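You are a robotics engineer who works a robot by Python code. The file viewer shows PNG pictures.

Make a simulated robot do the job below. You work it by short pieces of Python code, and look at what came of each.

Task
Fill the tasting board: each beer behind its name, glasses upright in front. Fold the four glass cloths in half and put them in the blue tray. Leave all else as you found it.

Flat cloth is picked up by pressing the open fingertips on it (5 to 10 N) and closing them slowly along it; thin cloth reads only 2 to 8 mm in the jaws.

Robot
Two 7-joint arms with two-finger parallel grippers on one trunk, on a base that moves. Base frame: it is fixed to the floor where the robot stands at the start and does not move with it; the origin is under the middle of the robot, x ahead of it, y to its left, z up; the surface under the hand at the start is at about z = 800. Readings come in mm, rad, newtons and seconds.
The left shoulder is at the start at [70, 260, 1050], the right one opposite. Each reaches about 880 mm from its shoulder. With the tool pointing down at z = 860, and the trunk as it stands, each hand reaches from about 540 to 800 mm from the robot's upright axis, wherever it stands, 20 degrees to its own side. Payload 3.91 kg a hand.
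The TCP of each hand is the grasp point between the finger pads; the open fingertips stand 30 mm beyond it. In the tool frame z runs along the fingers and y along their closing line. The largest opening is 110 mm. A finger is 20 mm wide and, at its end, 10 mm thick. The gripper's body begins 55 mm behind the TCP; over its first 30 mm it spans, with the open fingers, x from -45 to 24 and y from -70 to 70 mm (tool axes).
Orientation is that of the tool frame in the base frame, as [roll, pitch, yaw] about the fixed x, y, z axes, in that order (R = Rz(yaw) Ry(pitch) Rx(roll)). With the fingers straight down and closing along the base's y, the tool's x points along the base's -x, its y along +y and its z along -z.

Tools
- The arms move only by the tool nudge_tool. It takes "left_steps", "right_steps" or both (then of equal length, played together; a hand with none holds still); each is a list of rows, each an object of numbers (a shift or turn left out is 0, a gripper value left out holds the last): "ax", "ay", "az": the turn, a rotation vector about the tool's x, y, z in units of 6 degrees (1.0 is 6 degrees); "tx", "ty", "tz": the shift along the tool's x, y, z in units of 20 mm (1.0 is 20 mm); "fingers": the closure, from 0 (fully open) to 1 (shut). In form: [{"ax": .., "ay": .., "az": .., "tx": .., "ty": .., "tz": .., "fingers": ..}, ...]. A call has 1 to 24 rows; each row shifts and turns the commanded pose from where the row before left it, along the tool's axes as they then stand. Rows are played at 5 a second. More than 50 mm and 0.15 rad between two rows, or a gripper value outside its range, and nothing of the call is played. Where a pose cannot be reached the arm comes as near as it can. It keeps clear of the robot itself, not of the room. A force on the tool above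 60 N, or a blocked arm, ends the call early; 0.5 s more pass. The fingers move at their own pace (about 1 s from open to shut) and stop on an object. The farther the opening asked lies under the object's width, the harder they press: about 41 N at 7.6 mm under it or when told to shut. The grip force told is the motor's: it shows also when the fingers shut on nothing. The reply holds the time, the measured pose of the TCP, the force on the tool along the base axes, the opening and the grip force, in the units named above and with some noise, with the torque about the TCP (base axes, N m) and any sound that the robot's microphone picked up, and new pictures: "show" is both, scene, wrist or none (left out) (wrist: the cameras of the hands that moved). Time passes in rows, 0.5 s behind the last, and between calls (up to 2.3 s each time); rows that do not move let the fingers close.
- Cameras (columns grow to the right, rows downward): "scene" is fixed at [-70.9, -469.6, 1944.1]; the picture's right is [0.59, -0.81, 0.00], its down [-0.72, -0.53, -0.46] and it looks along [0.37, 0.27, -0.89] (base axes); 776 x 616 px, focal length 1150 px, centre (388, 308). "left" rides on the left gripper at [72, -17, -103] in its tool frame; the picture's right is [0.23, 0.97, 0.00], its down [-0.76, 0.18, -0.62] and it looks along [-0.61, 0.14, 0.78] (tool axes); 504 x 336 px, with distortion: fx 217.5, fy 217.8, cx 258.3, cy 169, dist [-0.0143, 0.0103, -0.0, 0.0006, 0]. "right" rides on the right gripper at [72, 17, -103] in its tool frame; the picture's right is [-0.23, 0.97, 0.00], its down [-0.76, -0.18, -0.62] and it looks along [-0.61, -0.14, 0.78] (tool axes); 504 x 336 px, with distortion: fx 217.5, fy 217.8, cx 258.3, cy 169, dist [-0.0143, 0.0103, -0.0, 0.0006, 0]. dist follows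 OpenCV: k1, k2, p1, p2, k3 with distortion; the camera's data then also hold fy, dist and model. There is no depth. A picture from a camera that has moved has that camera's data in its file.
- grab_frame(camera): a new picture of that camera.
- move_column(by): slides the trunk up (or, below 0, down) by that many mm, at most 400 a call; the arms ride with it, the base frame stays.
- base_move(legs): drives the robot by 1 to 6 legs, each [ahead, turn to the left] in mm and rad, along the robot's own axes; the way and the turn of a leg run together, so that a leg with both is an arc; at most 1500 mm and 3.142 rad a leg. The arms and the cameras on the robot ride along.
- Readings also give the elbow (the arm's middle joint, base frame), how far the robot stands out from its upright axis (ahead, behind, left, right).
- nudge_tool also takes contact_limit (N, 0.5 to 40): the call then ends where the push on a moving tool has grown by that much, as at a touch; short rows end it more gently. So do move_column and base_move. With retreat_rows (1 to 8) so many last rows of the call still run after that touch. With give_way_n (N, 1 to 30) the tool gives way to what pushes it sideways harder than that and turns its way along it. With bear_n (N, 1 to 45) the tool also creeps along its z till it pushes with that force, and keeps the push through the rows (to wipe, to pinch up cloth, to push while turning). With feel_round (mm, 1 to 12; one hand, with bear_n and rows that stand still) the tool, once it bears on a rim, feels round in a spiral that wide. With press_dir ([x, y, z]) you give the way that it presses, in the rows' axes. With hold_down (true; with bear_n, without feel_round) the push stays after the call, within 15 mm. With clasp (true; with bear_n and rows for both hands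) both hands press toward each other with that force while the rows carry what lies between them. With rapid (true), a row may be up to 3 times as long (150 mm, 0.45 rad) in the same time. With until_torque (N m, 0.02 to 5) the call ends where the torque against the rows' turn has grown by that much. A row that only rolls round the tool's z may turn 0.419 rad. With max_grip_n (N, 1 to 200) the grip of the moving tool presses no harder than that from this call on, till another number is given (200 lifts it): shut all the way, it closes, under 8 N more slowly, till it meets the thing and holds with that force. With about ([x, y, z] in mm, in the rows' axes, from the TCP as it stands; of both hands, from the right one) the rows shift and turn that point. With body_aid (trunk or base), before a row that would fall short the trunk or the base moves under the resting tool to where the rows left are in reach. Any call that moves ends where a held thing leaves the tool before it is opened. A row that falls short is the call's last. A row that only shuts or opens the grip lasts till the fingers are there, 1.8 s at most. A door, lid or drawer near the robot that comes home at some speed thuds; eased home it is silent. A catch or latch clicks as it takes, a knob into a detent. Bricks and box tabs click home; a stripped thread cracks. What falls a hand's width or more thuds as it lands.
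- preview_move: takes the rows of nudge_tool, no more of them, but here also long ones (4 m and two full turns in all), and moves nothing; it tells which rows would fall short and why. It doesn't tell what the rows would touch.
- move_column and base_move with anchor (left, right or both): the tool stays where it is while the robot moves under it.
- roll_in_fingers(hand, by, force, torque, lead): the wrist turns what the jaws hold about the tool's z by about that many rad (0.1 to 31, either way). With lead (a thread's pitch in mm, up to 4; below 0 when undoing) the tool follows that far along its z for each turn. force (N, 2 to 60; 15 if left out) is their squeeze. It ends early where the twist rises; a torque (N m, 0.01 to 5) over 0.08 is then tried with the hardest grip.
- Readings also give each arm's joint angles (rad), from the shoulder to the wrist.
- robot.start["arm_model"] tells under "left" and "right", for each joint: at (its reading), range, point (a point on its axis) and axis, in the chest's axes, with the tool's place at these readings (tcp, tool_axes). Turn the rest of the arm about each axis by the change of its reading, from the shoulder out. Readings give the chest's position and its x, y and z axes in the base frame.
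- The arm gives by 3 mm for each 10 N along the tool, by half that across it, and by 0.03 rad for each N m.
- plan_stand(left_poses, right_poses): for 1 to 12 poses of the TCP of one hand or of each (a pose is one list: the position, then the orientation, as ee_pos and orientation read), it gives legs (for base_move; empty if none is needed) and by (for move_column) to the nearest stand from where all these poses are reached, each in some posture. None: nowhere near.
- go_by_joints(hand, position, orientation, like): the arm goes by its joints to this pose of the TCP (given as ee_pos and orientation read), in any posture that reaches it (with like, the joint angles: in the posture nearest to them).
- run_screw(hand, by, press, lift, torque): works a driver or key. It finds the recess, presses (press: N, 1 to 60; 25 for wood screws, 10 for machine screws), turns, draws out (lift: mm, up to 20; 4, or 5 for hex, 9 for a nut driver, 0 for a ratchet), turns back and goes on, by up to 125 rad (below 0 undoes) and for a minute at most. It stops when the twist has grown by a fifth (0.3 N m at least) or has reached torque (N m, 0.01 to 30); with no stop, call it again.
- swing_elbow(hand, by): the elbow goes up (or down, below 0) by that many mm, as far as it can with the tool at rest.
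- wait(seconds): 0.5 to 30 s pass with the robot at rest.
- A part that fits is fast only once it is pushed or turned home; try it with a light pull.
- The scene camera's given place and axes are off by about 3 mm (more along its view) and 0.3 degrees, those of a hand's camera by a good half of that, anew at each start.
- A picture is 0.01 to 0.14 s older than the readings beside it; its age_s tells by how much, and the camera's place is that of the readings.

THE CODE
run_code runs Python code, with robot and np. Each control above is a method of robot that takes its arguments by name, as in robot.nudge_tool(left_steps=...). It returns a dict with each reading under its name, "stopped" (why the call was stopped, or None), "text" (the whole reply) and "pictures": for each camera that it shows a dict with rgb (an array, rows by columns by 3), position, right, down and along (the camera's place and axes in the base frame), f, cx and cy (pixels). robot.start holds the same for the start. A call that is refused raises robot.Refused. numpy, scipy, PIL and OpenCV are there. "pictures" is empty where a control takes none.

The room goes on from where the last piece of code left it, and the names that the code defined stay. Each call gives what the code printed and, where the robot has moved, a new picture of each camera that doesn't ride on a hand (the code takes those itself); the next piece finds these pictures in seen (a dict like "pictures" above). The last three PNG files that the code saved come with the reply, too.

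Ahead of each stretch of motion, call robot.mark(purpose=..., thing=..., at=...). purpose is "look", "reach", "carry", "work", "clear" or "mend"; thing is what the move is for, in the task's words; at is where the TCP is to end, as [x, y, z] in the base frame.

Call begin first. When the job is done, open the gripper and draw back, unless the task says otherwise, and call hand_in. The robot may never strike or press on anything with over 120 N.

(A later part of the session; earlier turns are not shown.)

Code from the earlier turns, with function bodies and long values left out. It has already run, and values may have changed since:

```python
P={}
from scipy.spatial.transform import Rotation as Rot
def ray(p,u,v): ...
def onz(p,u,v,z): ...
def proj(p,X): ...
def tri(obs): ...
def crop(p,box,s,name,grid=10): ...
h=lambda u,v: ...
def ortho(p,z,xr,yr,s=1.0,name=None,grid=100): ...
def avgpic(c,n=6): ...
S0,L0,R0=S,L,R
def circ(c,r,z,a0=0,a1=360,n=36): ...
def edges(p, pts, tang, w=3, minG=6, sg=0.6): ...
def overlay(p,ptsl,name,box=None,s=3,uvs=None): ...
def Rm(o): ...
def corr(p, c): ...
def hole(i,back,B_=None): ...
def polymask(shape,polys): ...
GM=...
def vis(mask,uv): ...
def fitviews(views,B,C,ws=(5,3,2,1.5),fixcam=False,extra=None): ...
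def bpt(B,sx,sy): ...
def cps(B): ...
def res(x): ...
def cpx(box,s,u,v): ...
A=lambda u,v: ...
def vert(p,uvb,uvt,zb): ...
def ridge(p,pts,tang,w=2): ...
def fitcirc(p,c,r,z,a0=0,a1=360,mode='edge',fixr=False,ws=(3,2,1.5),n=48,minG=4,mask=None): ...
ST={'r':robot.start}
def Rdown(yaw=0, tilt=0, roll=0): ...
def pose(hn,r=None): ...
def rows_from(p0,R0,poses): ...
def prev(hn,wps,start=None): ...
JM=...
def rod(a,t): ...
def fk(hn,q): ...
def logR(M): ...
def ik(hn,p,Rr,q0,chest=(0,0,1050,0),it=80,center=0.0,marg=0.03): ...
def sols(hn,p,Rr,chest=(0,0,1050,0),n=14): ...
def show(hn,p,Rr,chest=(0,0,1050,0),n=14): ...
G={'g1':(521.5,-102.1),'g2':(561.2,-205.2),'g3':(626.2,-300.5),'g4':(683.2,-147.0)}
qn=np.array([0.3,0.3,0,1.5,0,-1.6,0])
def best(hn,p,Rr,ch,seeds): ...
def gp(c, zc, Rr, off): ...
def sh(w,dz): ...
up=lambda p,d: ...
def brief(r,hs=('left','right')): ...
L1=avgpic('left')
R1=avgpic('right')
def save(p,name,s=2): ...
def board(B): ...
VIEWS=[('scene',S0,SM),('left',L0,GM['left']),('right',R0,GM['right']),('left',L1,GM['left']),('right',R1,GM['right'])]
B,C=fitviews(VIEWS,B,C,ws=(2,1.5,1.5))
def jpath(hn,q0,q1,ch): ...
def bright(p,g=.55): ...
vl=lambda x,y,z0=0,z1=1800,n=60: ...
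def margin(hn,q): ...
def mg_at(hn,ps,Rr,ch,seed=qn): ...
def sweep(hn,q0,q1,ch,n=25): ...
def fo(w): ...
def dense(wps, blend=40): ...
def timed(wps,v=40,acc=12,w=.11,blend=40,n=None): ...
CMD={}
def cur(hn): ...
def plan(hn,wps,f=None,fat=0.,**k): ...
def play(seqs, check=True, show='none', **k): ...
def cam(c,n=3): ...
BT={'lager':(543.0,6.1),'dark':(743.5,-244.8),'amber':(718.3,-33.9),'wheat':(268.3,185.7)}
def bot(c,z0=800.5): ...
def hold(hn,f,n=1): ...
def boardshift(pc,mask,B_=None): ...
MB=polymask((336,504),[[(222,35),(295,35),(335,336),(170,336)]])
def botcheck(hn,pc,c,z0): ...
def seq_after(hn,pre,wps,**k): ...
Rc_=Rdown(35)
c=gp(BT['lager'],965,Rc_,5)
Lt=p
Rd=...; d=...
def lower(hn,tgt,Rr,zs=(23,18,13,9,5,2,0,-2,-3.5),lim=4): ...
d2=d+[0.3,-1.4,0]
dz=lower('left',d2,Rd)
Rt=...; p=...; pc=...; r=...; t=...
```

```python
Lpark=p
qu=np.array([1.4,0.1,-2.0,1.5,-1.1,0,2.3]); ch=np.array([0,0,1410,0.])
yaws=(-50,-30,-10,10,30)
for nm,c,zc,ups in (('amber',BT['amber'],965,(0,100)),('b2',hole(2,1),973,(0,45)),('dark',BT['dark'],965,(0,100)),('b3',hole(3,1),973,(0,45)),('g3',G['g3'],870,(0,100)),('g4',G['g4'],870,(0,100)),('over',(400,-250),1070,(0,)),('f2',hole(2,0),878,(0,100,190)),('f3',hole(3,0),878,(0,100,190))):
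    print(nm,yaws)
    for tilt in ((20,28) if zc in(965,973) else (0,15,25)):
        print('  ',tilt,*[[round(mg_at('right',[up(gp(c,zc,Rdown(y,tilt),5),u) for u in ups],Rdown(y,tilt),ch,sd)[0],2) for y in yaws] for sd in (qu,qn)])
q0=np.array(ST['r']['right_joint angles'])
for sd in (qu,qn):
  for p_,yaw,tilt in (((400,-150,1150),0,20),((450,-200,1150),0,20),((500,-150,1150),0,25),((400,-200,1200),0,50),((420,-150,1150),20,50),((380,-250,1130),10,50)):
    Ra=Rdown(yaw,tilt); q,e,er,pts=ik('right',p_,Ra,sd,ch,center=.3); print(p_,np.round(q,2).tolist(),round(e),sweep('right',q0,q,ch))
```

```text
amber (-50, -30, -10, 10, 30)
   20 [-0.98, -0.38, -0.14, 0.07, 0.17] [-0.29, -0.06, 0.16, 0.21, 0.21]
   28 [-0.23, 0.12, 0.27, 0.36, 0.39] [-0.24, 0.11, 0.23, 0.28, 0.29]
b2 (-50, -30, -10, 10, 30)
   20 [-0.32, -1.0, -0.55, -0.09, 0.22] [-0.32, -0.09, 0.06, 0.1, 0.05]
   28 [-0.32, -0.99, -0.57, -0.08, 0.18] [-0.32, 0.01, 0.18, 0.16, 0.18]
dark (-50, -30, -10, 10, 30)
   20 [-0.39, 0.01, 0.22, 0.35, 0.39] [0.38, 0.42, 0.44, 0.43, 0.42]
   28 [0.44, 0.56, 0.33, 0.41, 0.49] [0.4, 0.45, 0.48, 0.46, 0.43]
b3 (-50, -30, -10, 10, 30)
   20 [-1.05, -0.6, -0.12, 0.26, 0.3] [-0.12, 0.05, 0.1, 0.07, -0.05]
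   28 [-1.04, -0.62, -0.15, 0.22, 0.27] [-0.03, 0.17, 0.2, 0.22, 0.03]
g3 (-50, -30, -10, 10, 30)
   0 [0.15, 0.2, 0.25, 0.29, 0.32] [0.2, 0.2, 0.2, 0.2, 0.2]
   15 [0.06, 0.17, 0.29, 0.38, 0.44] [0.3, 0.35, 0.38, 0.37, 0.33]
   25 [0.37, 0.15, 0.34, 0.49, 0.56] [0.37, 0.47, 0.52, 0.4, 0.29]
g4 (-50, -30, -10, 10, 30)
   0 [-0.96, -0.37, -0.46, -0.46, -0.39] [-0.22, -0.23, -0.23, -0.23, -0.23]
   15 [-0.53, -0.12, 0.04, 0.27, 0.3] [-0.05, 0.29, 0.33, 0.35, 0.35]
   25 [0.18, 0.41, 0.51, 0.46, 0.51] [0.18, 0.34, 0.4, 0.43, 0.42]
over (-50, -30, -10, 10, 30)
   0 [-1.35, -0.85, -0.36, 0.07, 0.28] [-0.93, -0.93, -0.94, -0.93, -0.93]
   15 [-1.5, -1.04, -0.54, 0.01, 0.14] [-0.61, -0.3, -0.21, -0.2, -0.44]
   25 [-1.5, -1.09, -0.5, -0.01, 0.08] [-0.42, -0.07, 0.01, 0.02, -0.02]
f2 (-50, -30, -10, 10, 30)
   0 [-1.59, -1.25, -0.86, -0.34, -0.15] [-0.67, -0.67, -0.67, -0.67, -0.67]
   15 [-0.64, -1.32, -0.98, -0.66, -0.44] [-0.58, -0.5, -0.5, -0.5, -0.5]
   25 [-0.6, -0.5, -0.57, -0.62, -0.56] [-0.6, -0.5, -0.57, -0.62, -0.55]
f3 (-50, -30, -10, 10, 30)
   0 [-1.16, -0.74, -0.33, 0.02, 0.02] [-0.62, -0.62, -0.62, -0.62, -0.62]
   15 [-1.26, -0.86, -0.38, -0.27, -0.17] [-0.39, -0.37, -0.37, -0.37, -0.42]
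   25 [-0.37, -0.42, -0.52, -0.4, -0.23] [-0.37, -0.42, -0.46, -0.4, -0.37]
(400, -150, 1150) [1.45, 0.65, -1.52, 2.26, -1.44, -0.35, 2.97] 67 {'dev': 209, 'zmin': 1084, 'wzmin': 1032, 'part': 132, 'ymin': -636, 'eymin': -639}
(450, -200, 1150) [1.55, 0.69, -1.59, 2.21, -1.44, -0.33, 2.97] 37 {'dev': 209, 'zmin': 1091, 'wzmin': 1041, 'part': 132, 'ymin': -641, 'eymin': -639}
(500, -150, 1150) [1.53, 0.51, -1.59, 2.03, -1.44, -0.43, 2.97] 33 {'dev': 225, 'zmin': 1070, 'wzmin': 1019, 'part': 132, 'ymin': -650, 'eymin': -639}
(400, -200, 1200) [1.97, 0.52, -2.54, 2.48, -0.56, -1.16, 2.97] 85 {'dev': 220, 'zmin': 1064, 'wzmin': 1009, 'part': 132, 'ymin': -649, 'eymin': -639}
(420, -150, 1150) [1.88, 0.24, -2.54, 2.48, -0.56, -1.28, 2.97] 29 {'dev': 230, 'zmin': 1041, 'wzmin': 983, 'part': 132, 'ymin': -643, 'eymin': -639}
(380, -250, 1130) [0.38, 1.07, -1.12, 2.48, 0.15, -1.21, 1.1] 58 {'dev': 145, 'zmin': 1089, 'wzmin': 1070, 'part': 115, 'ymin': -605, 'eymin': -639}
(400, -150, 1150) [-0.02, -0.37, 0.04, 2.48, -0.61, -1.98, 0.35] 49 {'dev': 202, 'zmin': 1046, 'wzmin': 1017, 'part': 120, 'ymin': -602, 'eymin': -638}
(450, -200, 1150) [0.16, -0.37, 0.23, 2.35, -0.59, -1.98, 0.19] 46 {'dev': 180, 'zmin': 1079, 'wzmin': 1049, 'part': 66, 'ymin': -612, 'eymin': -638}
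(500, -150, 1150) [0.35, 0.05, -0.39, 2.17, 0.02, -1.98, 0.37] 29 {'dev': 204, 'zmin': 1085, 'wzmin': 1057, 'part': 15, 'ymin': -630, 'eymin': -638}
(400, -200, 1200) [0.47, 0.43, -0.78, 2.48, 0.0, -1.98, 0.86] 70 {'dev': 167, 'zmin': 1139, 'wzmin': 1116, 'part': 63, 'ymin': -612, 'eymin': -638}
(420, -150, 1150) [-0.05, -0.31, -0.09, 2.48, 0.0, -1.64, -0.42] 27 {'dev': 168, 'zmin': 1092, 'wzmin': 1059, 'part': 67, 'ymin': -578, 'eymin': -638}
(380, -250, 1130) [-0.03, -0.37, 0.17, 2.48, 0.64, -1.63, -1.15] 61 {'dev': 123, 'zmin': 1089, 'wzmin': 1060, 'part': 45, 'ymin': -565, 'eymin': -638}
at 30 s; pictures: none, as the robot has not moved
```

```python
# analytic-free fast map: sample the swivel by seeds; j7 ignored
import copy
JM['free']=copy.deepcopy(JM['right']); JM['free']['rng'][6]=[-50,50]
def famap(zs,z,seed):
    out=[]
    for rr in (150,200,250,300,350,400,450,500,550,600,640,660):
        row=[]
        for az in (-40,-20,0,20,40,60,80):
            p=(70+rr*np.cos(np.radians(az)),-260+rr*np.sin(np.radians(az)),z)
            q,e,er,pts=ik('free',p,Rdown(az),seed,(0,0,zs,0),center=.3,it=35,marg=0.01)
            row.append('%5.2f'%margin('free',q) if e<1 and er<.01 else '    -')
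        out.append(''.join(row))
    return out
for zs in (1050,1150,1250,1350):
    cols=[famap(zs,z,sd) for sd in (qu,qn) for z in (830,980)]
    print('trunk',zs,': up z830 | up z980 | down z830 | down z980 ; columns az -40..80')
    for i,rr in enumerate((150,200,250,300,350,400,450,500,550,600,640,660)): print(rr,' | '.join(c[i] for c in cols))
```

```text
trunk 1050 : up z830 | up z980 | down z830 | down z980 ; columns az -40..80
150     -    -    -    -    -    -    - |     -    -    -    -    -    -    - |     -    -    -    -    -    -    - |     -    -    -    -    -    -    -
200     -    -    -    -    -    -    - |     -    -    -    -    -    -    - |     -    -    -    -    -    -    - |     -    -    -    -    -    -    -
250     -    -    -    -    -    -    - |     -    -    -    -    -    -    - |     -    -    -    -    -    -    - |     -    -    -    -    -    -    -
300  0.01 0.04 0.05 0.06 0.06 0.06    - |     - 0.04 0.13 0.14 0.14 0.14 0.14 |     -    -    -    -    -    -    - |     -    -    -    -    -    -    -
350  0.01 0.14 0.25 0.25 0.24 0.08    - |     - 0.06 0.23 0.32 0.32 0.28 0.08 |     -    -    -    -    -    -    - |     -    -    -    -    -    -    -
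400  0.01 0.16 0.31 0.39 0.35 0.04    - |     - 0.10 0.25 0.35 0.43 0.19 0.01 |     -    -    -    -    -    -    - |     -    -    -    -    -    -    -
450  0.01 0.18 0.31 0.38 0.29    -    - |     - 0.13 0.27 0.36 0.34 0.10    - |     -    -    -    -    -    -    - |     -    -    -    -    -    -    -
500  0.01 0.21 0.32 0.38 0.21    -    - |     - 0.09 0.26 0.36 0.23    -    - |     -    -    -    -    -    -    - |     -    -    -    -    -    -    -
550  0.06 0.22 0.31 0.36 0.10    -    - |     - 0.01 0.16 0.32 0.10    -    - |     -    -    -    -    -    -    - |     -    -    -    -    -    -    -
600  0.10 0.23 0.26 0.29    -    -    - |     -    - 0.01 0.08    -    -    - |     -    -    -    -    -    -    - |     -    -    -    -    -    -    -
640     -    - 0.01 0.01    -    -    - |     -    -    -    -    -    -    - |     -    -    -    -    -    -    - |  0.01 0.01 0.01    -    -    -    -
660     -    -    -    -    -    -    - |     -    -    -    -    -    -    - |  0.06 0.06 0.06 0.06    -    -    - |  0.01 0.01 0.01 0.01    -    -    -
trunk 1150 : up z830 | up z980 | down z830 | down z980 ; columns az -40..80
150     -    -    -    -    -    -    - |     -    -    -    -    -    -    - |     -    -    -    -    -    -    - |     -    -    -    -    -    -    -
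200     -    -    -    -    -    -    - |     -    -    -    -    -    -    - |     -    -    -    -    -    -    - |     -    -    -    -    -    -    -
250     -    -    -    -    -    -    - |     -    -    -    -    -    -    - |     -    -    -    -    -    -    - |     -    -    -    -    -    -    -
300  0.07 0.15 0.15 0.15 0.15 0.01    - |     - 0.04 0.05 0.05 0.05 0.06    - |     -    -    -    -    -    -    - |     -    -    -    -    -    -    -
350  0.08 0.23 0.33 0.33 0.33 0.01    - |     - 0.11 0.24 0.24 0.24 0.15    - |     -    -    -    -    -    -    - |     -    -    -    -    -    -    -
400  0.10 0.24 0.34 0.39 0.31 0.01    - |     - 0.13 0.29 0.38 0.38 0.09    - |     -    -    -    -    -    -    - |     -    -    -    -    -    -    -
450  0.13 0.26 0.35 0.38 0.26    -    - |  0.01 0.16 0.30 0.38 0.31 0.01    - |     -    -    -    -    -    -    - |     -    -    -    -    -    -    -
500  0.16 0.28 0.35 0.38 0.19    -    - |  0.01 0.18 0.31 0.38 0.22    -    - |     -    -    -    -    -    -    - |     -    -    -    -    -    -    -
550  0.20 0.28 0.33 0.35 0.09    -    - |  0.03 0.20 0.30 0.36 0.11    -    - |     -    -    -    -    -    -    - |     -    -    -    -    -    -    -
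600  0.23 0.29 0.33 0.28    -    -    - |  0.08 0.13 0.18 0.27    -    -    - |  0.02 0.02 0.02 0.02    -    -    - |     -    -    -    -    -    -    -
640  0.01 0.01 0.01 0.01    -    -    - |     -    -    - 0.01    -    -    - |  0.17 0.17 0.17 0.11    -    -    - |  0.05 0.08 0.01    -    -    -    -
660     -    -    -    -    -    -    - |     -    -    -    -    -    -    - |  0.28 0.28 0.28 0.10    -    -    - |     -    -    - 0.01    -    -    -
trunk 1250 : up z830 | up z980 | down z830 | down z980 ; columns az -40..80
150     -    -    -    -    -    -    - |     -    -    -    -    -    -    - |     -    -    -    -    -    -    - |     -    -    -    -    -    -    -
200  0.07 0.07 0.07 0.07 0.06 0.01    - |     -    -    -    -    -    -    - |     -    -    -    -    -    -    - |     -    -    -    -    -    -    -
250  0.20 0.20 0.20 0.20 0.20 0.05    - |     -    -    -    -    -    -    - |     -    -    -    -    -    -    - |     -    -    -    -    -    -    -
300  0.35 0.33 0.35 0.35 0.35 0.06    - |  0.01 0.08 0.09 0.09 0.09 0.04    - |     -    -    -    -    -    -    - |     -    -    -    -    -    -    -
350  0.35 0.34 0.37 0.38 0.35 0.04    - |  0.01 0.18 0.28 0.28 0.28 0.03    - |     -    -    -    -    -    -    - |     -    -    -    -    -    -    -
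400  0.35 0.35 0.37 0.38 0.32 0.01    - |  0.01 0.20 0.32 0.39 0.33 0.01    - |     -    -    -    -    -    -    - |     -    -    -    -    -    -    -
450  0.36 0.36 0.38 0.38 0.26    -    - |  0.02 0.22 0.33 0.39 0.27    -    - |     -    -    -    -    -    -    - |     -    -    -    -    -    -    -
500  0.36 0.36 0.37 0.37 0.18    -    - |  0.07 0.24 0.33 0.38 0.20    -    - |  0.04 0.04 0.04 0.04 0.03 0.01    - |     -    -    -    -    -    -    -
550  0.36 0.36 0.36 0.34 0.07    -    - |  0.12 0.25 0.32 0.36 0.10    -    - |  0.14 0.14 0.14 0.14 0.03    -    - |     -    -    -    -    -    -    -
600  0.43 0.38 0.32 0.20    -    -    - |  0.16 0.25 0.31 0.29    -    -    - |  0.29 0.29 0.29 0.16    -    -    - |     -    -    -    -    -    -    -
640     -    -    -    -    -    -    - |  0.01 0.01 0.01 0.01    -    -    - |  0.49 0.49 0.41 0.13    -    -    - |  0.06 0.06 0.06 0.06    -    -    -
660     -    -    -    -    -    -    - |     -    -    -    -    -    -    - |     -    -    -    -    -    -    - |  0.15 0.15 0.15 0.09    -    -    -
trunk 1350 : up z830 | up z980 | down z830 | down z980 ; columns az -40..80
150  0.29 0.29 0.29 0.29 0.22 0.12 0.01 |     -    -    -    -    -    -    - |  0.28 0.28 0.28 0.28 0.28 0.28 0.28 |     -    -    -    -    -    -    -
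200  0.37 0.38 0.38 0.36 0.30 0.21 0.05 |     -    -    -    -    -    -    - |  0.21 0.22 0.22 0.23 0.23 0.23 0.22 |     -    -    -    -    -    -    -
250  0.48 0.48 0.41 0.37 0.31 0.22 0.01 |  0.07 0.08 0.08 0.08 0.08 0.01    - |  0.18 0.18 0.18 0.19 0.19 0.19 0.18 |     -    -    -    -    -    -    -
300  0.61 0.48 0.42 0.38 0.32 0.20 0.01 |  0.21 0.24 0.24 0.24 0.24 0.02    - |  0.17 0.17 0.17 0.17 0.18 0.18 0.17 |     -    -    -    -    -    -    -
350  0.59 0.48 0.43 0.39 0.33 0.14    - |  0.22 0.28 0.35 0.38 0.34 0.01    - |  0.18 0.18 0.18 0.18 0.18 0.18 0.18 |     -    -    -    -    -    -    -
400  0.57 0.47 0.43 0.39 0.32 0.08    - |  0.23 0.29 0.36 0.38 0.31 0.01    - |  0.21 0.21 0.21 0.21 0.21 0.21 0.21 |     -    -    -    -    -    -    -
450  0.55 0.47 0.43 0.38 0.28 0.01 0.07 |  0.24 0.31 0.36 0.38 0.26    -    - |  0.26 0.26 0.26 0.26 0.21 0.14 0.10 |     -    -    -    -    -    -    -
500  0.53 0.47 0.42 0.37 0.17    -    - |  0.26 0.32 0.36 0.37 0.18    -    - |  0.34 0.34 0.34 0.26 0.12 0.02    - |     -    -    -    -    -    -    -
550  0.54 0.48 0.45 0.29 0.02    -    - |  0.28 0.32 0.34 0.35 0.08    -    - |  0.46 0.46 0.41 0.22 0.04    -    - |  0.01 0.01 0.01 0.01 0.01    -    -
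600  0.01    -    -    -    -    -    - |  0.32 0.34 0.36 0.25    -    -    - |  0.41 0.41 0.40 0.16    -    -    - |  0.15 0.15 0.15 0.14    -    -    -
640     -    -    -    -    -    -    - |  0.01    -    -    -    -    -    - |     -    -    -    -    -    -    - |  0.31 0.31 0.31 0.12    -    -    -
660     -    -    -    -    -    -    - |     -    -    -    -    -    -    - |     -    -    -    -    -    -    - |  0.42 0.42 0.41 0.11    -    -    -
at 30 s; pictures: none, as the robot has not moved
```

```python
ch=np.array([0,0,1412,0.])
for p_ in ((450,-250,1150),(500,-250,1150),(520,-280,1200),(480,-300,1180),(550,-200,1150),(600,-200,1150),(450,-330,1180),(520,-220,1220)):
  for yaw,tilt in ((30,20),(40,10)):
    Ra=Rdown(yaw,tilt); q,e,er,pts=ik('right',p_,Ra,qu,ch,center=.3); print(p_,yaw,tilt,np.round(q,2).tolist(),round(e),sweep('right',q0,q,ch))
```

```text
(450, -250, 1150) 30 20 [1.82, 0.82, -1.98, 2.33, -1.08, -0.31, 2.48] 0 {'dev': 193, 'zmin': 1111, 'wzmin': 1057, 'part': 132, 'ymin': -644, 'eymin': -639}
(450, -250, 1150) 40 10 [1.87, 0.74, -2.02, 2.22, -1.11, -0.09, 2.31] 0 {'dev': 190, 'zmin': 1111, 'wzmin': 1053, 'part': 132, 'ymin': -644, 'eymin': -639}
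(500, -250, 1150) 30 20 [1.76, 0.8, -1.9, 2.14, -1.09, -0.24, 2.34] 0 {'dev': 197, 'zmin': 1107, 'wzmin': 1053, 'part': 120, 'ymin': -652, 'eymin': -639}
(500, -250, 1150) 40 10 [1.84, 0.7, -1.99, 2.02, -1.12, -0.02, 2.17] 0 {'dev': 197, 'zmin': 1103, 'wzmin': 1044, 'part': 118, 'ymin': -653, 'eymin': -639}
(520, -280, 1200) 30 20 [1.89, 0.86, -1.89, 2.08, -1.13, -0.08, 2.25] 0 {'dev': 182, 'zmin': 1141, 'wzmin': 1086, 'part': 85, 'ymin': -655, 'eymin': -639}
(520, -280, 1200) 40 10 [1.97, 0.74, -2.02, 1.95, -1.15, 0.12, 2.07] 0 {'dev': 186, 'zmin': 1133, 'wzmin': 1073, 'part': 82, 'ymin': -656, 'eymin': -639}
(480, -300, 1180) 30 20 [1.85, 0.96, -1.89, 2.21, -1.14, -0.15, 2.26] 0 {'dev': 188, 'zmin': 1137, 'wzmin': 1085, 'part': 97, 'ymin': -653, 'eymin': -639}
(480, -300, 1180) 40 10 [1.94, 0.85, -2.01, 2.1, -1.16, 0.04, 2.1] 0 {'dev': 189, 'zmin': 1131, 'wzmin': 1073, 'part': 95, 'ymin': -653, 'eymin': -639}
(550, -200, 1150) 30 20 [1.74, 0.63, -1.88, 1.94, -1.08, -0.19, 2.33] 0 {'dev': 204, 'zmin': 1093, 'wzmin': 1035, 'part': 104, 'ymin': -658, 'eymin': -638}
(550, -200, 1150) 40 10 [1.81, 0.53, -1.98, 1.8, -1.1, 0.04, 2.14] 0 {'dev': 205, 'zmin': 1088, 'wzmin': 1026, 'part': 106, 'ymin': -659, 'eymin': -639}
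(600, -200, 1150) 30 20 [1.7, 0.58, -1.84, 1.72, -1.07, -0.12, 2.18] 0 {'dev': 214, 'zmin': 1081, 'wzmin': 1022, 'part': 68, 'ymin': -669, 'eymin': -639}
(600, -200, 1150) 40 10 [1.79, 0.46, -1.98, 1.57, -1.1, 0.12, 2.0] 0 {'dev': 220, 'zmin': 1071, 'wzmin': 1008, 'part': 75, 'ymin': -671, 'eymin': -638}
(450, -330, 1180) 30 20 [1.85, 1.09, -1.86, 2.3, -1.18, -0.15, 2.22] 0 {'dev': 188, 'zmin': 1147, 'wzmin': 1097, 'part': 110, 'ymin': -652, 'eymin': -639}
(450, -330, 1180) 40 10 [1.96, 0.97, -2.0, 2.19, -1.2, 0.03, 2.07] 0 {'dev': 189, 'zmin': 1138, 'wzmin': 1084, 'part': 107, 'ymin': -653, 'eymin': -639}
(520, -220, 1220) 30 20 [1.96, 0.69, -1.93, 2.1, -1.11, -0.06, 2.44] 0 {'dev': 172, 'zmin': 1148, 'wzmin': 1088, 'part': 117, 'ymin': -646, 'eymin': -639}
(520, -220, 1220) 40 10 [2.01, 0.6, -2.01, 1.97, -1.12, 0.16, 2.23] 0 {'dev': 174, 'zmin': 1143, 'wzmin': 1080, 'part': 114, 'ymin': -647, 'eymin': -639}
at 30 s; pictures: none, as the robot has not moved
```

```python
def rpy(Rr): return [float(v) for v in Rot.from_matrix(Rr).as_euler('xyz')]
Ra=Rdown(30,22); q,e,er,pts=ik('right',(520,-220,1220),Ra,qu,ch,center=.3)
a=gp(BT['amber'],965,Rdown(30,25),5)
robot.mark(purpose='reach',thing='amber beer',at=a.tolist())
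r=robot.go_by_joints(hand='right',position=[520,-220,1220],orientation=rpy(Ra),like=[float(v) for v in q]); brief(r); CMD.pop('right',None)
p,pc=cam('right'); R2=p
overlay(pc,[circ(c,25.8,885) for c in G.values()]+bot(BT['amber'])+bot(BT['dark'])+[board(B)[0]],'a.png',s=3)
Ra,Rb,Rc_,Rd=Rdown(30,25),Rdown(40,25),Rdown(20,25),Rdown(25,25)
a=gp(BT['amber'],965,Ra,5); b=gp(hole(2,1),973,Rb,5); c=gp(BT['dark'],965,Rc_,5); d=gp(hole(3,1),973,Rd,5)
w=[(up(a,70),Ra),(a,Ra),(up(a,105),Ra),(up(b,97)+[80,0,0],Rb),(up(b,50),Rb),(b,Rb),(up(b,55),Rb),(up(c,60),Rc_),(c,Rc_),(up(c,105),Rc_),(up(d,97)+[80,0,0],Rd),(up(d,50),Rd),(d,Rd),(up(d,50),Rd)]
print(prev('right',w)['text'])
```

```text
t 34.6 stopped None | chest [0.3, 0.0, 1410.3] | base [-1.3, 1.2, 0.0]
  left [418.8, 70.9, 1089.8] [-3.138, 0.002, -2.709] F [0.0, 0.0, -0.4] w 79.5 g 0.1 q [1.7, 0.14, -1.96, 2.0, -1.18, -0.04, -2.46]
  right [520.6, -220.3, 1219.2] [-3.14, 0.382, -2.622] F [-0.2, -0.7, -0.2] w 109.9 g 0.0 q [1.93, 0.72, -1.88, 2.12, -1.12, -0.1, 2.44]
every row is in reach
at 35 s; pictures: scene, a.png
```

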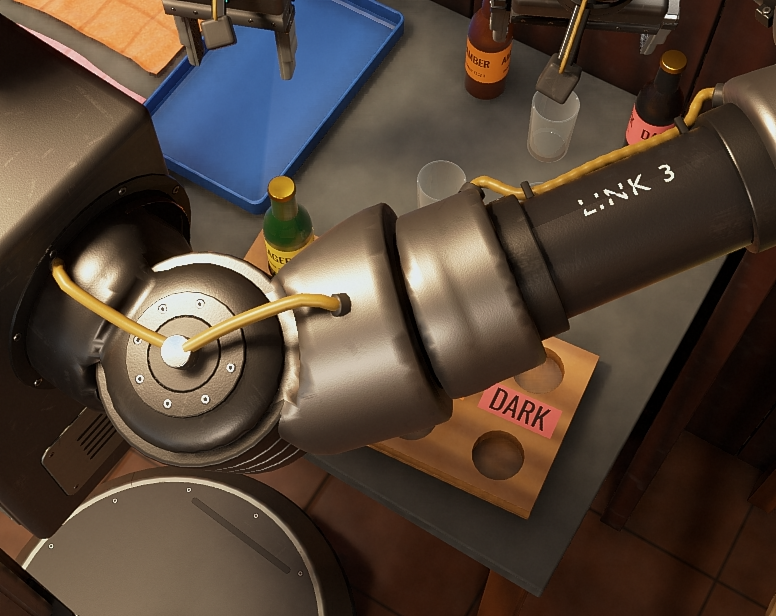

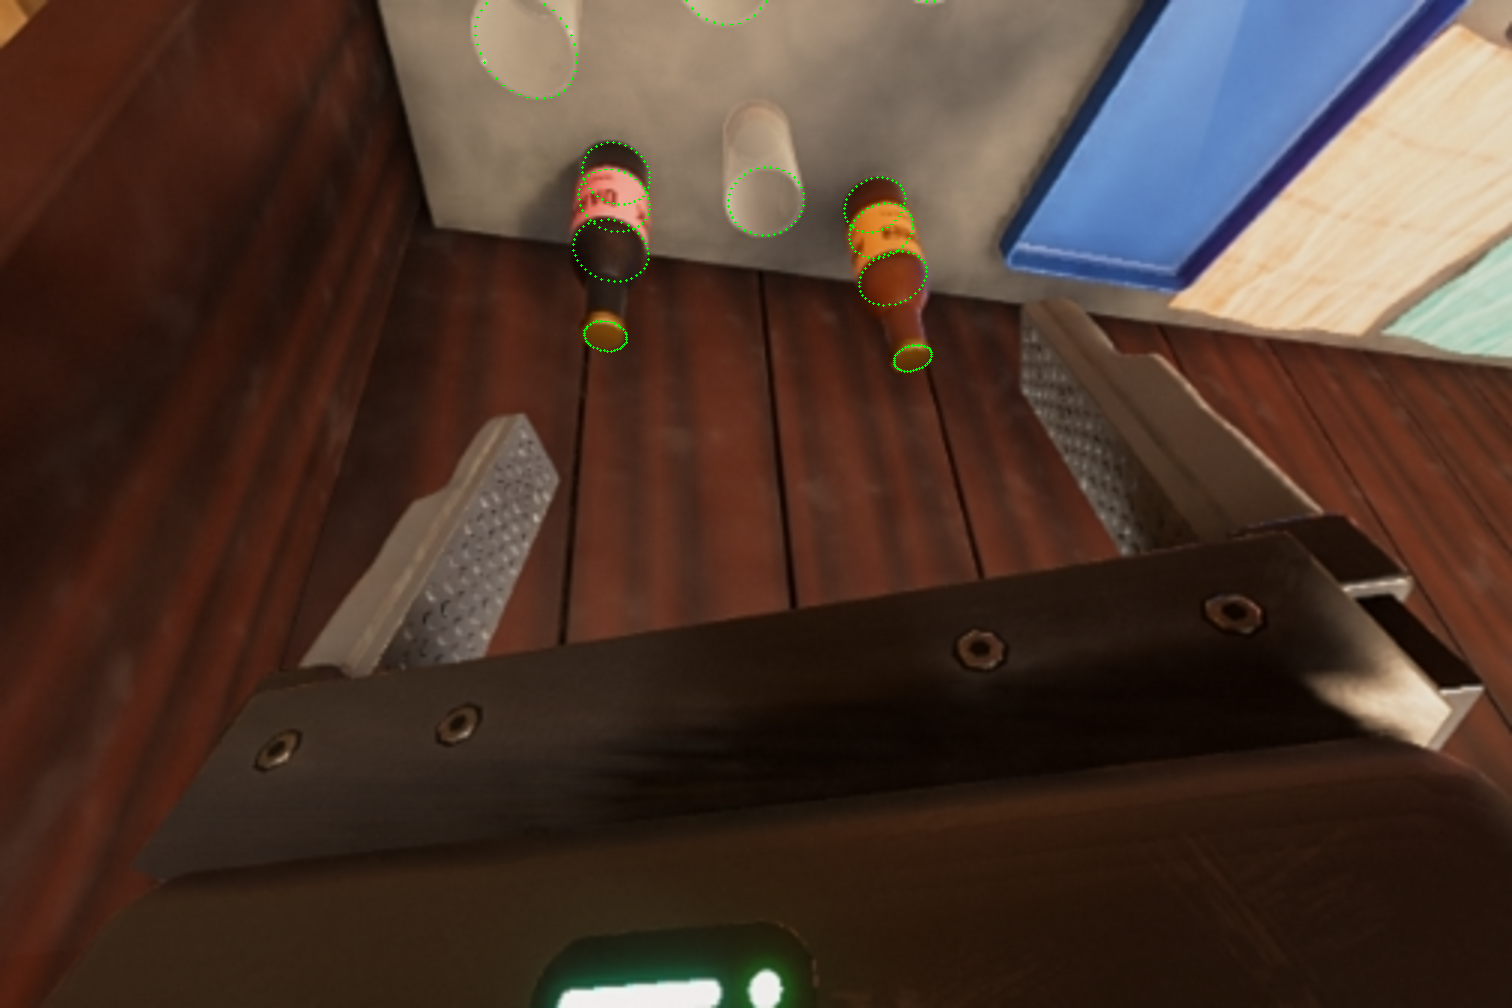

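```python
Ra=Rdown(30,21); a=gp(BT['amber'],965,Ra,5)
robot.mark(purpose='reach',thing='amber beer',at=a.tolist())
r=play({'right':plan('right',[(a-Ra[:,2]*75,Ra,60),(a,Ra)],f=fo(60),fat=.1)})
p,pc=cam('right'); overlay(pc,bot(BT['amber']),'a.png',s=2)
botcheck('right',pc,BT['amber'],800.5)
```

```text
t 37.6 stopped None | chest [0.2, 0.8, 1409.2] | base [-1.3, 1.2, 0.0]
  right [715.6, -32.6, 971.0] [3.142, 0.365, -2.611] F [-0.2, -0.4, 0.1] w 59.7 g 0.0 q [1.3, -0.22, -2.15, 0.33, -0.75, 0.3, 1.88]
  ! right joints allow a turn about the tool's z of: [1.222, -5.236]
   err right [-1.1  2.2  1.3] [-0.001, 0.001, 0.007] rows 13
foot (array([718.3, -33.9,  25.7]), 0, 0.0)
label lo (array([719.9, -36.6,  26.2]), 19, 0.09)
label hi (array([719.6, -36.4,  26.2]), 24, 0.04)
cap (array([723.6, -35.1,  13.3]), 16, 0.07)
at 38 s; pictures: scene, a.png
```

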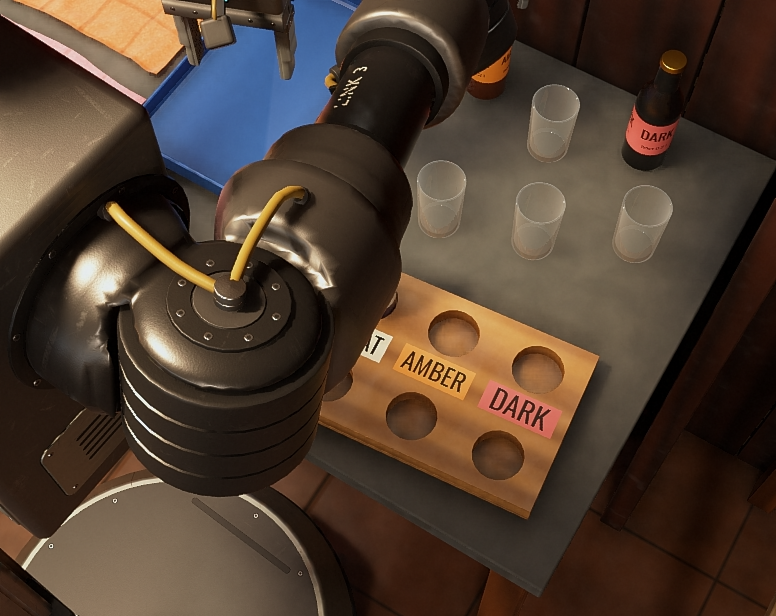

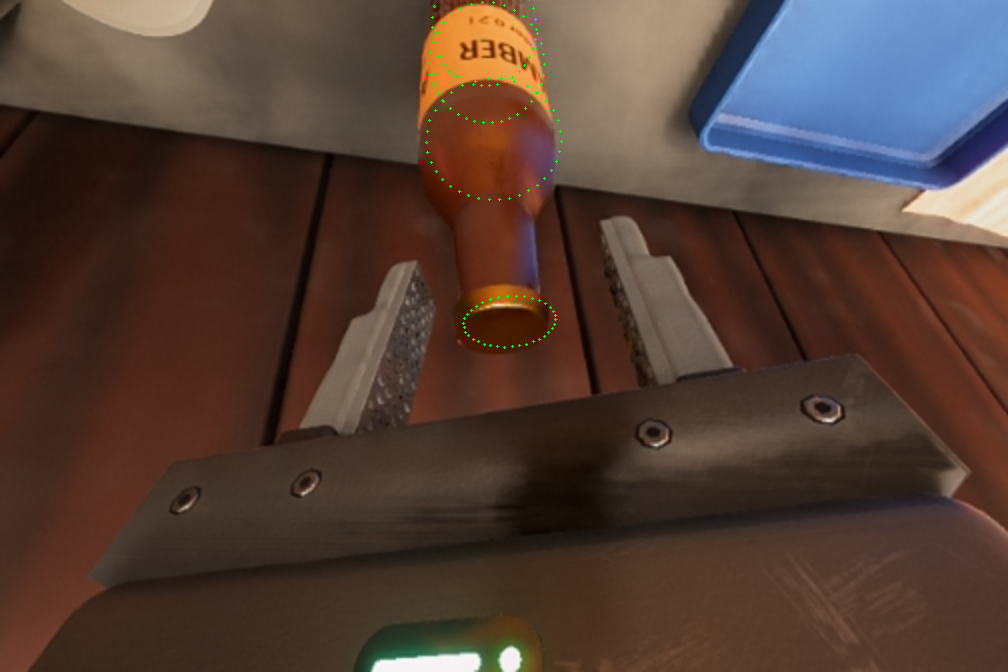

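```python
def toolpose_from_cam(p,hn):
    # tool pose that belongs to the told camera pose (uses the start's mount)
    Mc=np.stack([p['right'],p['down'],p['along']],1); Rt=Mc@MOUNT[hn][1].T; U,_,Vt=np.linalg.svd(Rt); Rt=U@Vt
    return p['position']-Rt@MOUNT[hn][0],Rt
MOUNT={}
for hn,sg in (('left',1),('right',-1)):
    al=np.array([-0.6073,0.1391*sg,0.7822]); rt=np.array([0.2256*sg,0.9742,0.0019*sg]); 
    p0=P[hn]; t0,Rt0=pose(hn,robot.start); Mc=np.stack([p0['right'],p0['down'],p0['along']],1)
    MOUNT[hn]=(Rt0.T@(p0['position']-t0),Rt0.T@Mc); print(hn,MOUNT[hn][0],np.round(MOUNT[hn][1].T,4).tolist())
t,Rt=toolpose_from_cam(p,'right'); print(t,a)
def fing(t,Rt,w):
    return [np.array([t+Rt@np.array([x,s*w/2,z]) for x in (-10,10) for z in (30,20,10,0,-10)]) for s in (-1,1)]
overlay(pc,fing(t,Rt,59.7),'a.png',(160,80,360,230),6)
t2,Rt2=toolpose_from_cam(Lt,'left'); overlay(corr(Lt,C['left']),fing(t2,Rt2,60),'b.png',(160,80,360,230),6)
```

```text
left [  70.9  -16.7 -103.7] [[0.2252, 0.9743, 0.0023], [-0.7618, 0.1776, -0.6229], [-0.6074, 0.1385, 0.7823]]
right [  72.7   17.  -103.3] [[-0.23, 0.9731, 0.003], [-0.7614, -0.1781, -0.6233], [-0.606, -0.1457, 0.782]]
[715.3 -32.4 971.1] [716.7 -34.8 969.7]
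at 38 s; pictures: a.png, b.png
```

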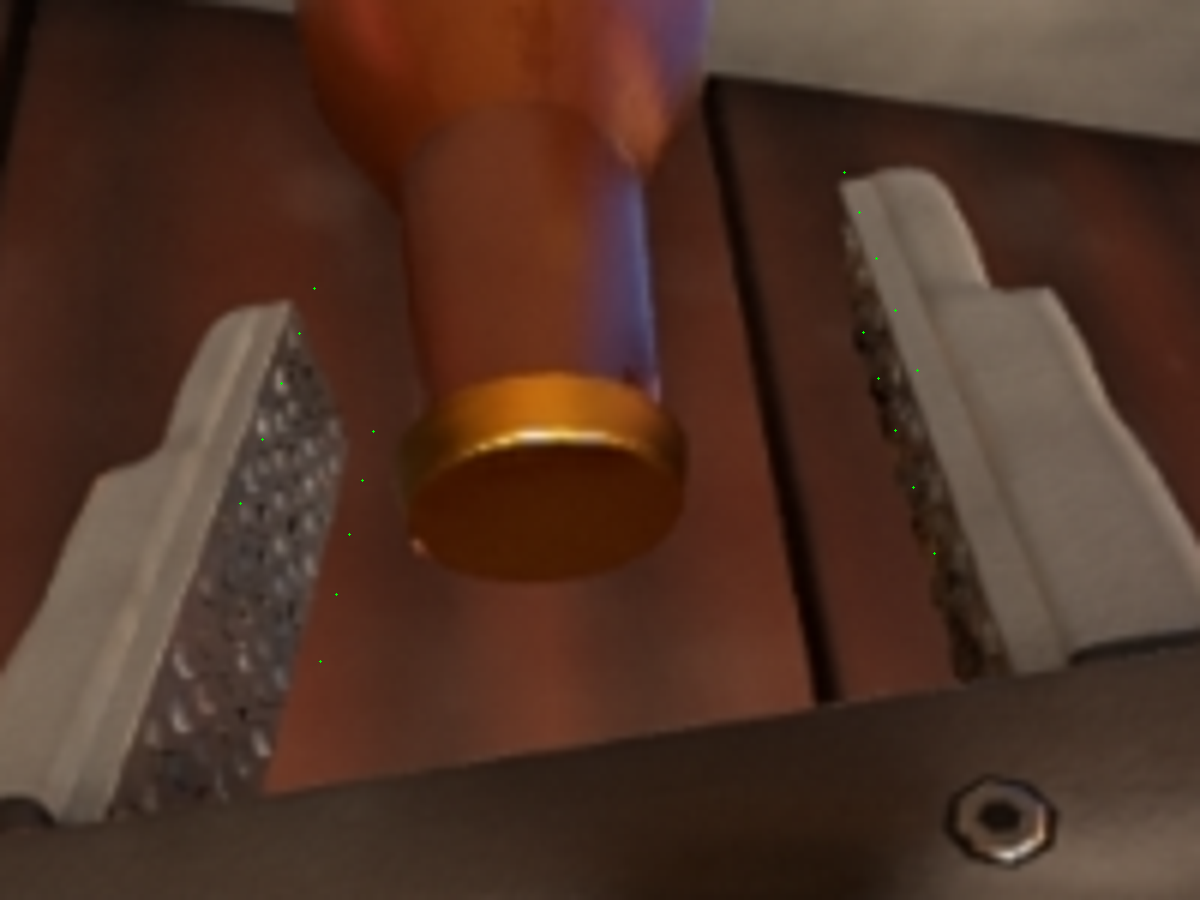

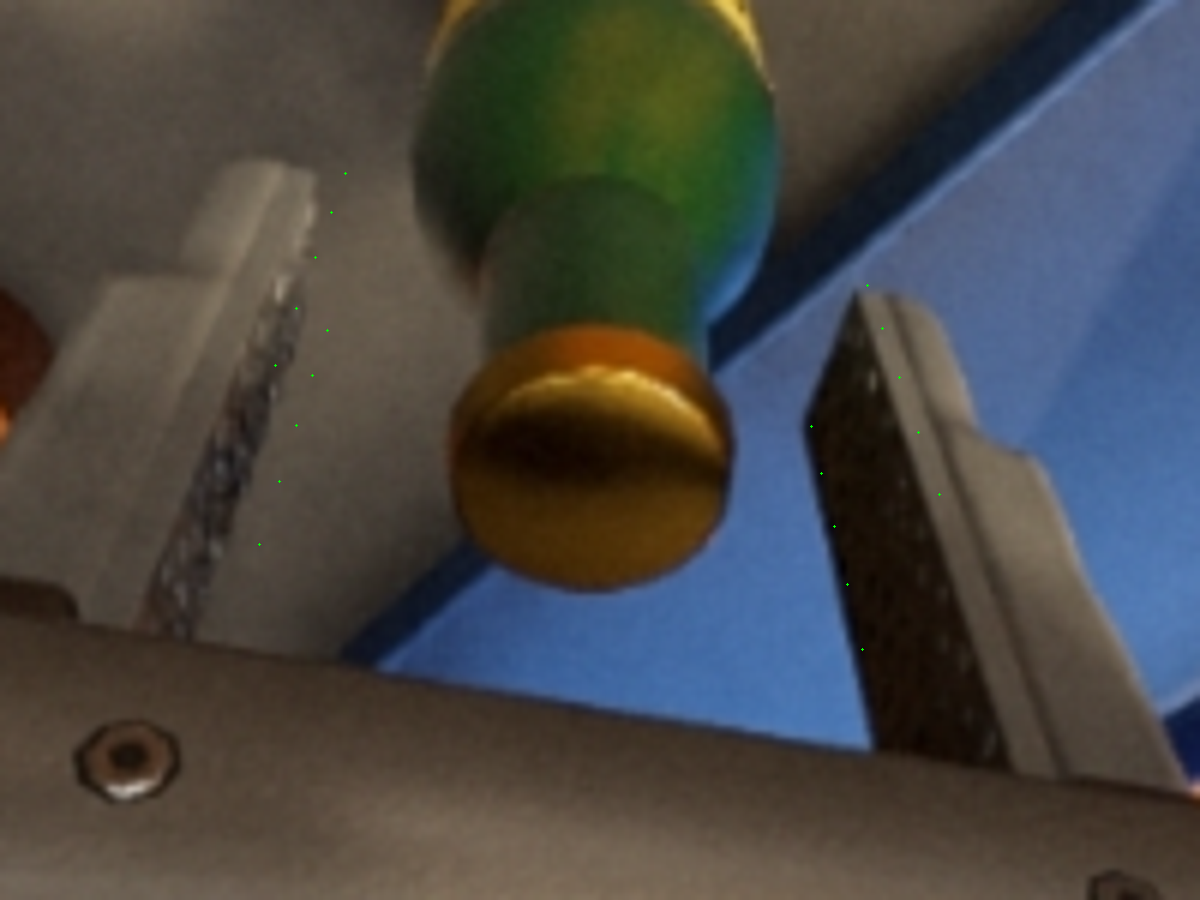

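```python
Ram=p
FO=[(1,Lt,'left',60,160+(317+858+1)/12-.5),(2,Ram,'right',59.7,160+(290+841+1)/12-.5)]
def fextra(x):
    o=[]
    for k,pp,hn,w,u in FO:
        t,Rt=toolpose_from_cam(pp,hn); q=corr(pp,x[13+6*k:19+6*k])
        o.append((proj(q,[t+Rt@np.array([10,s*31,30]) for s in(-1,1)])[:,0].mean()-u)/.3)
    return np.array(o)
VIEWS=VIEWS[:5]+[VIEWS[5],VIEWS[6]]
B,C=fitviews(VIEWS,B,C,ws=(2,1.5),extra=fextra)
Sc=corr(S0,C['scene']); R2c=corr(R2,C['right']); R1c=corr(R1,C['right']); L1c=corr(L1,C['left'])
for n,c in G.items(): print(n,*[fitcirc(q,c,25.8,885,mode='ridge',fixr=True,ws=(2,1.5))[:2] for q in (Sc,R1c,R2c,corr(Lpark,C['left']))])
for n in ('amber','dark'):
    c=BT[n]; va=np.degrees(np.arctan2(-469.6-c[1],-70.9-c[0])); print(n,fitcirc(Sc,c,25.7,800.5,va-80,va+80,fixr=True)); botcheck('right',R2c,c,800.5)
botcheck('right',corr(Ram,C['right']),(719.7,-36),800.5)
for i in range(4): print(hole(i,1),hole(i,0))
```

```text
scene 300 med 0.1; left 198 med 0.11; right 17 med 0.1; left 281 med 0.1; right 13 med 0.41; left 70 med 0.11; left 164 med 0.11; 
{'cx': (341.47, 0.5), 'cy': (-164.4, 0.26), 'z': (827.46, 1.06), 'yaw': (10.32, 0.03), 'pitch': (97.86, 0.06), 'row': (52.89, 0.07), 'rb': (27.73, 0.05), 'rf': (26.78, 0.07), 'hl': (199.81, 0.13), 'hw': (96.04, 0.13), 'll': (41.12, 0.09), 'lw': (17.12, 0.06), 'lo': (3.32, 0.08)}
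scene [-0.72, 0.63, 3.36, -0.18, -0.16, 0.13]
left [1.98, 0.27, -0.85, -0.18, 0.12, 0.0]
right [1.66, 0.92, 1.17, -0.18, 0.15, 0.17]
g1 (array([522.2, -99.9,  25.8]), 47) (array([ 520.8, -101.6,   25.8]), 48) (array([ 521.3, -102.2,   25.8]), 6) (array([ 521.8, -100.5,   25.8]), 48)
g2 (array([ 562.1, -202.9,   25.8]), 48) (array([ 560.4, -204.4,   25.8]), 48) (array([ 559.7, -203.6,   25.8]), 18) (array([ 561.6, -203.5,   25.8]), 20)
g3 (array([ 627. , -298. ,   25.8]), 48) (array([ 624.5, -299.9,   25.8]), 46) (array([ 623.8, -299.5,   25.8]), 39) (array([ 626.2, -300.5,   25.8]), 0)
g4 (array([ 684.1, -144.5,   25.8]), 48) (array([ 682. , -146. ,   25.8]), 48) (array([ 681.9, -145.8,   25.8]), 48) (array([ 683.1, -144.9,   25.8]), 48)
amber (array([718.9, -31.4,  25.7]), 48, 0.1)
foot (array([718.3, -32.8,  25.7]), 24, 0.01)
label lo (array([717.7, -33. ,  26.2]), 24, 0.03)
label hi (array([717.9, -33.3,  26.2]), 24, 0.09)
cap (array([719.4, -33.1,  13.3]), 24, 0.16)
dark (array([ 744.1, -242.2,   25.7]), 48, 0.1)
foot (array([ 742.2, -244.6,   25.7]), 24, 0.01)
label lo (array([ 741.7, -244.6,   26.2]), 24, 0.08)
label hi (array([ 741.6, -244.9,   26.2]), 24, 0.13)
cap (array([ 742. , -244.7,   13.3]), 24, 0.12)
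foot (array([719.7, -36. ,  25.7]), 0, 0.0)
label lo (array([719.3, -35.1,  26.2]), 18, 0.13)
label hi (array([719.1, -35. ,  26.2]), 24, 0.04)
cap (array([723.7, -32.9,  13.3]), 18, 0.05)
[367.2 -10.5 827.5] [263.1 -29.5 827.5]
[ 384.7 -106.8  827.5] [ 280.7 -125.7  827.5]
[ 402.3 -203.1  827.5] [ 298.2 -222.   827.5]
[ 419.8 -299.3  827.5] [ 315.7 -318.3  827.5]
at 38 s; pictures: none, as the robot has not moved
```

```python
def cur(hn): return CMD[hn] if hn in CMD else pose(hn)
def play(seqs,check=True,show='none',**k):
    n=max(len(s) for s in seqs.values()); seqs={hn:s+[(s[-1][0],s[-1][1],None)]*(n-len(s)) for hn,s in seqs.items()}
    assert n<=24,n
    st={hn:cur(hn) for hn in seqs}
    kw={hn+'_steps':rows_from(*st[hn],s) for hn,s in seqs.items()}
    if check:
        t=robot.preview_move(**kw)['text']
        if 'every row is in reach' not in t: print('NOT PLAYED:',t); raise RuntimeError('reach')
    r=robot.nudge_tool(show=show,**kw,**k); brief(r,tuple(seqs))
    for hn,s in seqs.items():
        p,Rr=pose(hn)
        if r['stopped']:
            pl=[st[hn][0]]+[x[0] for x in s]; Rl=[st[hn][1]]+[x[1] for x in s]; bst=None
            for i in range(len(pl)-1):
                d=pl[i+1]-pl[i]; u=np.clip((p-pl[i])@d/max(d@d,1e-9),0,1); q=pl[i]+u*d; e=np.linalg.norm(q-p)
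                if bst is None or e<bst[0]: bst=(e,q,Rl[i+1] if u>.5 else Rl[i])
            if bst[0]<3: CMD[hn]=(bst[1],bst[2])
            else: CMD.pop(hn,None)
        else: CMD[hn]=(s[-1][0],s[-1][1])
        print('   err',hn,p-s[-1][0],np.round(logR(Rr@s[-1][1].T),3).tolist(),'rows',n)
    return r
a2=a+[1.8,-3.2,-0.5]
robot.mark(purpose='reach',thing='amber beer',at=a2.tolist())
r=play({'right':[(a2,Ra,fo(45)),(a2,Ra,1.0)]},max_grip_n=35)
if 20<r['right_gripper_width']<31:
    Rb=Rdown(35,21); b=gp(hole(2,1),973,Rb,5)+[-1,-1,0]
    robot.mark(purpose='carry',thing='amber beer',at=b.tolist())
    r=play({'right':plan('right',[(up(a2,112),Ra,25),(up(b,102)+[45,15,0],Rb,45),(up(b,50),Rb,20),(up(b,28),Rb)],v=34,acc=8)})
    p,pc=cam('right'); t,Rt=pose('right'); ax=t+5*Rt[:,2]
    print(boardshift(pc,GM['right']|polymask((336,504),[[(205,0),(290,0),(310,200),(190,200)]])),hole(2,1),ax); botcheck('right',pc,ax[:2],ax[2]-165)
    overlay(pc,bot(ax[:2],ax[2]-165)+[board(B)[0]],'a.png',(100,0,420,200),4)
```

```text
t 39.0 stopped None | chest [0.1, -0.0, 1409.2] | base [-1.3, 1.2, 0.0]
  right [717.7, -36.1, 970.7] [3.14, 0.365, -2.611] F [-0.7, -0.2, 0.6] w 28.1 g 32.3 q [1.31, -0.21, -2.22, 0.35, -0.71, 0.33, 1.94]
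  ! right joints allow a turn about the tool's z of: [1.222, -5.236]
   err right [-0.8  1.9  1.5] [0.001, 0.002, 0.008] rows 2
t 43.4 stopped None | chest [0.6, -0.2, 1410.2] | base [-1.3, 1.2, 0.0]
  right [399.6, -205.2, 1006.3] [3.142, 0.365, -2.527] F [-0.2, -0.3, -3.4] w 28.1 g 31.6 q [1.39, 0.71, -2.03, 2.26, -0.88, -0.73, 2.26]
  ! right joints allow a turn about the tool's z of: [0.698, -5.236]
   err right [-0.2 -0.1  0.6] [-0.001, 0.001, 0.004] rows 19
(array([-1.4, -1.8,  2.9]), 50, 0.23) [ 402.3 -203.1  827.5] [ 401.1 -204.2 1001.6]
foot (array([ 401.1, -204.2,   25.7]), 0, 0.0)
label lo (array([ 400.9, -204.7,   26.2]), 12, 0.1)
label hi (array([ 400.8, -204.5,   26.2]), 23, 0.09)
cap (array([ 404.9, -202.3,   13.3]), 23, 0.06)
at 43 s; pictures: scene, a.png
```

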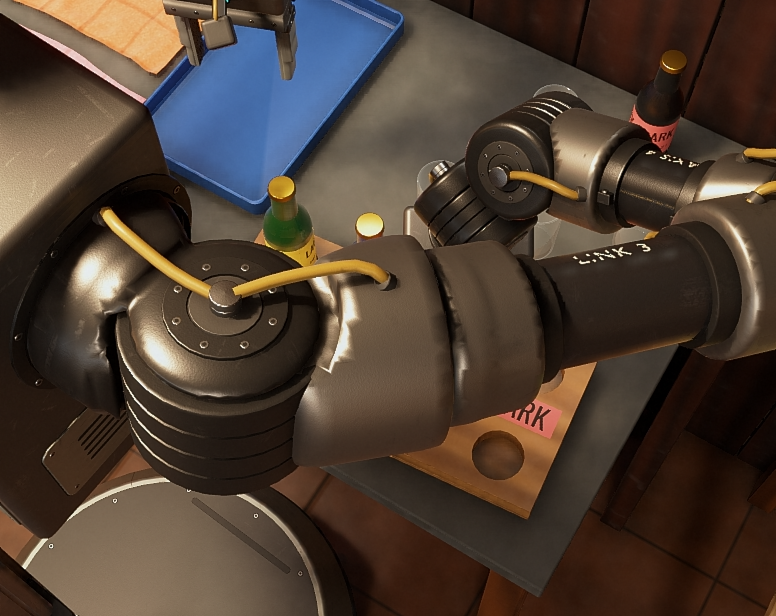

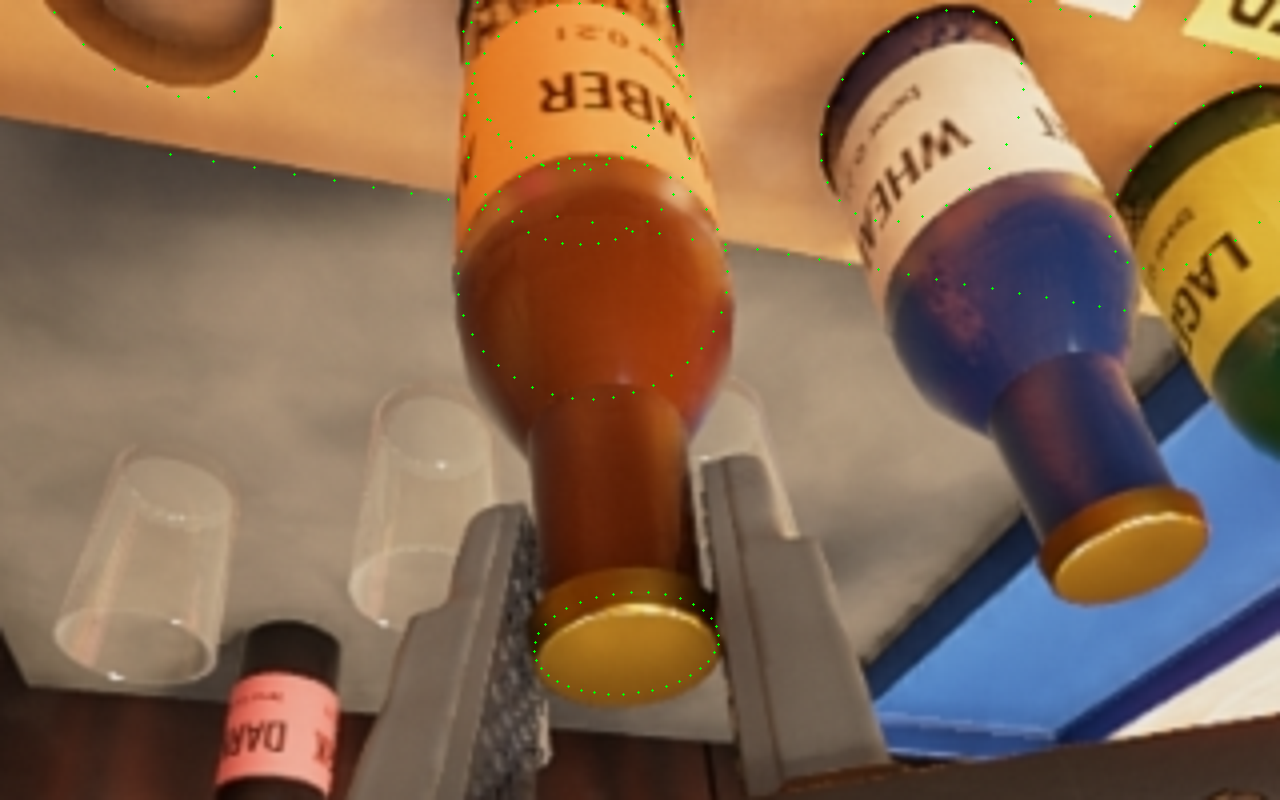

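```python
R3=p
overlay(pc,[board(B)[0],circ(hole(2,1),27.7,B[2],n=90),circ(hole(3,1),27.7,B[2],n=90),circ(hole(1,1),27.7,B[2],n=90)],'a.png',(60,0,360,80),5)
overlay(pc,[board(B)[0]],'b.png',s=3)
print(fitcirc(pc,hole(3,1),27.7,B[2],-60,60,fixr=True,ws=(4,2)),hole(3,1))
p_,pc_=cam('left'); overlay(pc_,[board(B)[0]],'c.png',s=2)
```

```text
(array([ 417.8, -301.2,   27.7]), 41, 0.07) [ 419.8 -299.3  827.5]
at 43 s; pictures: a.png, b.png, c.png
```

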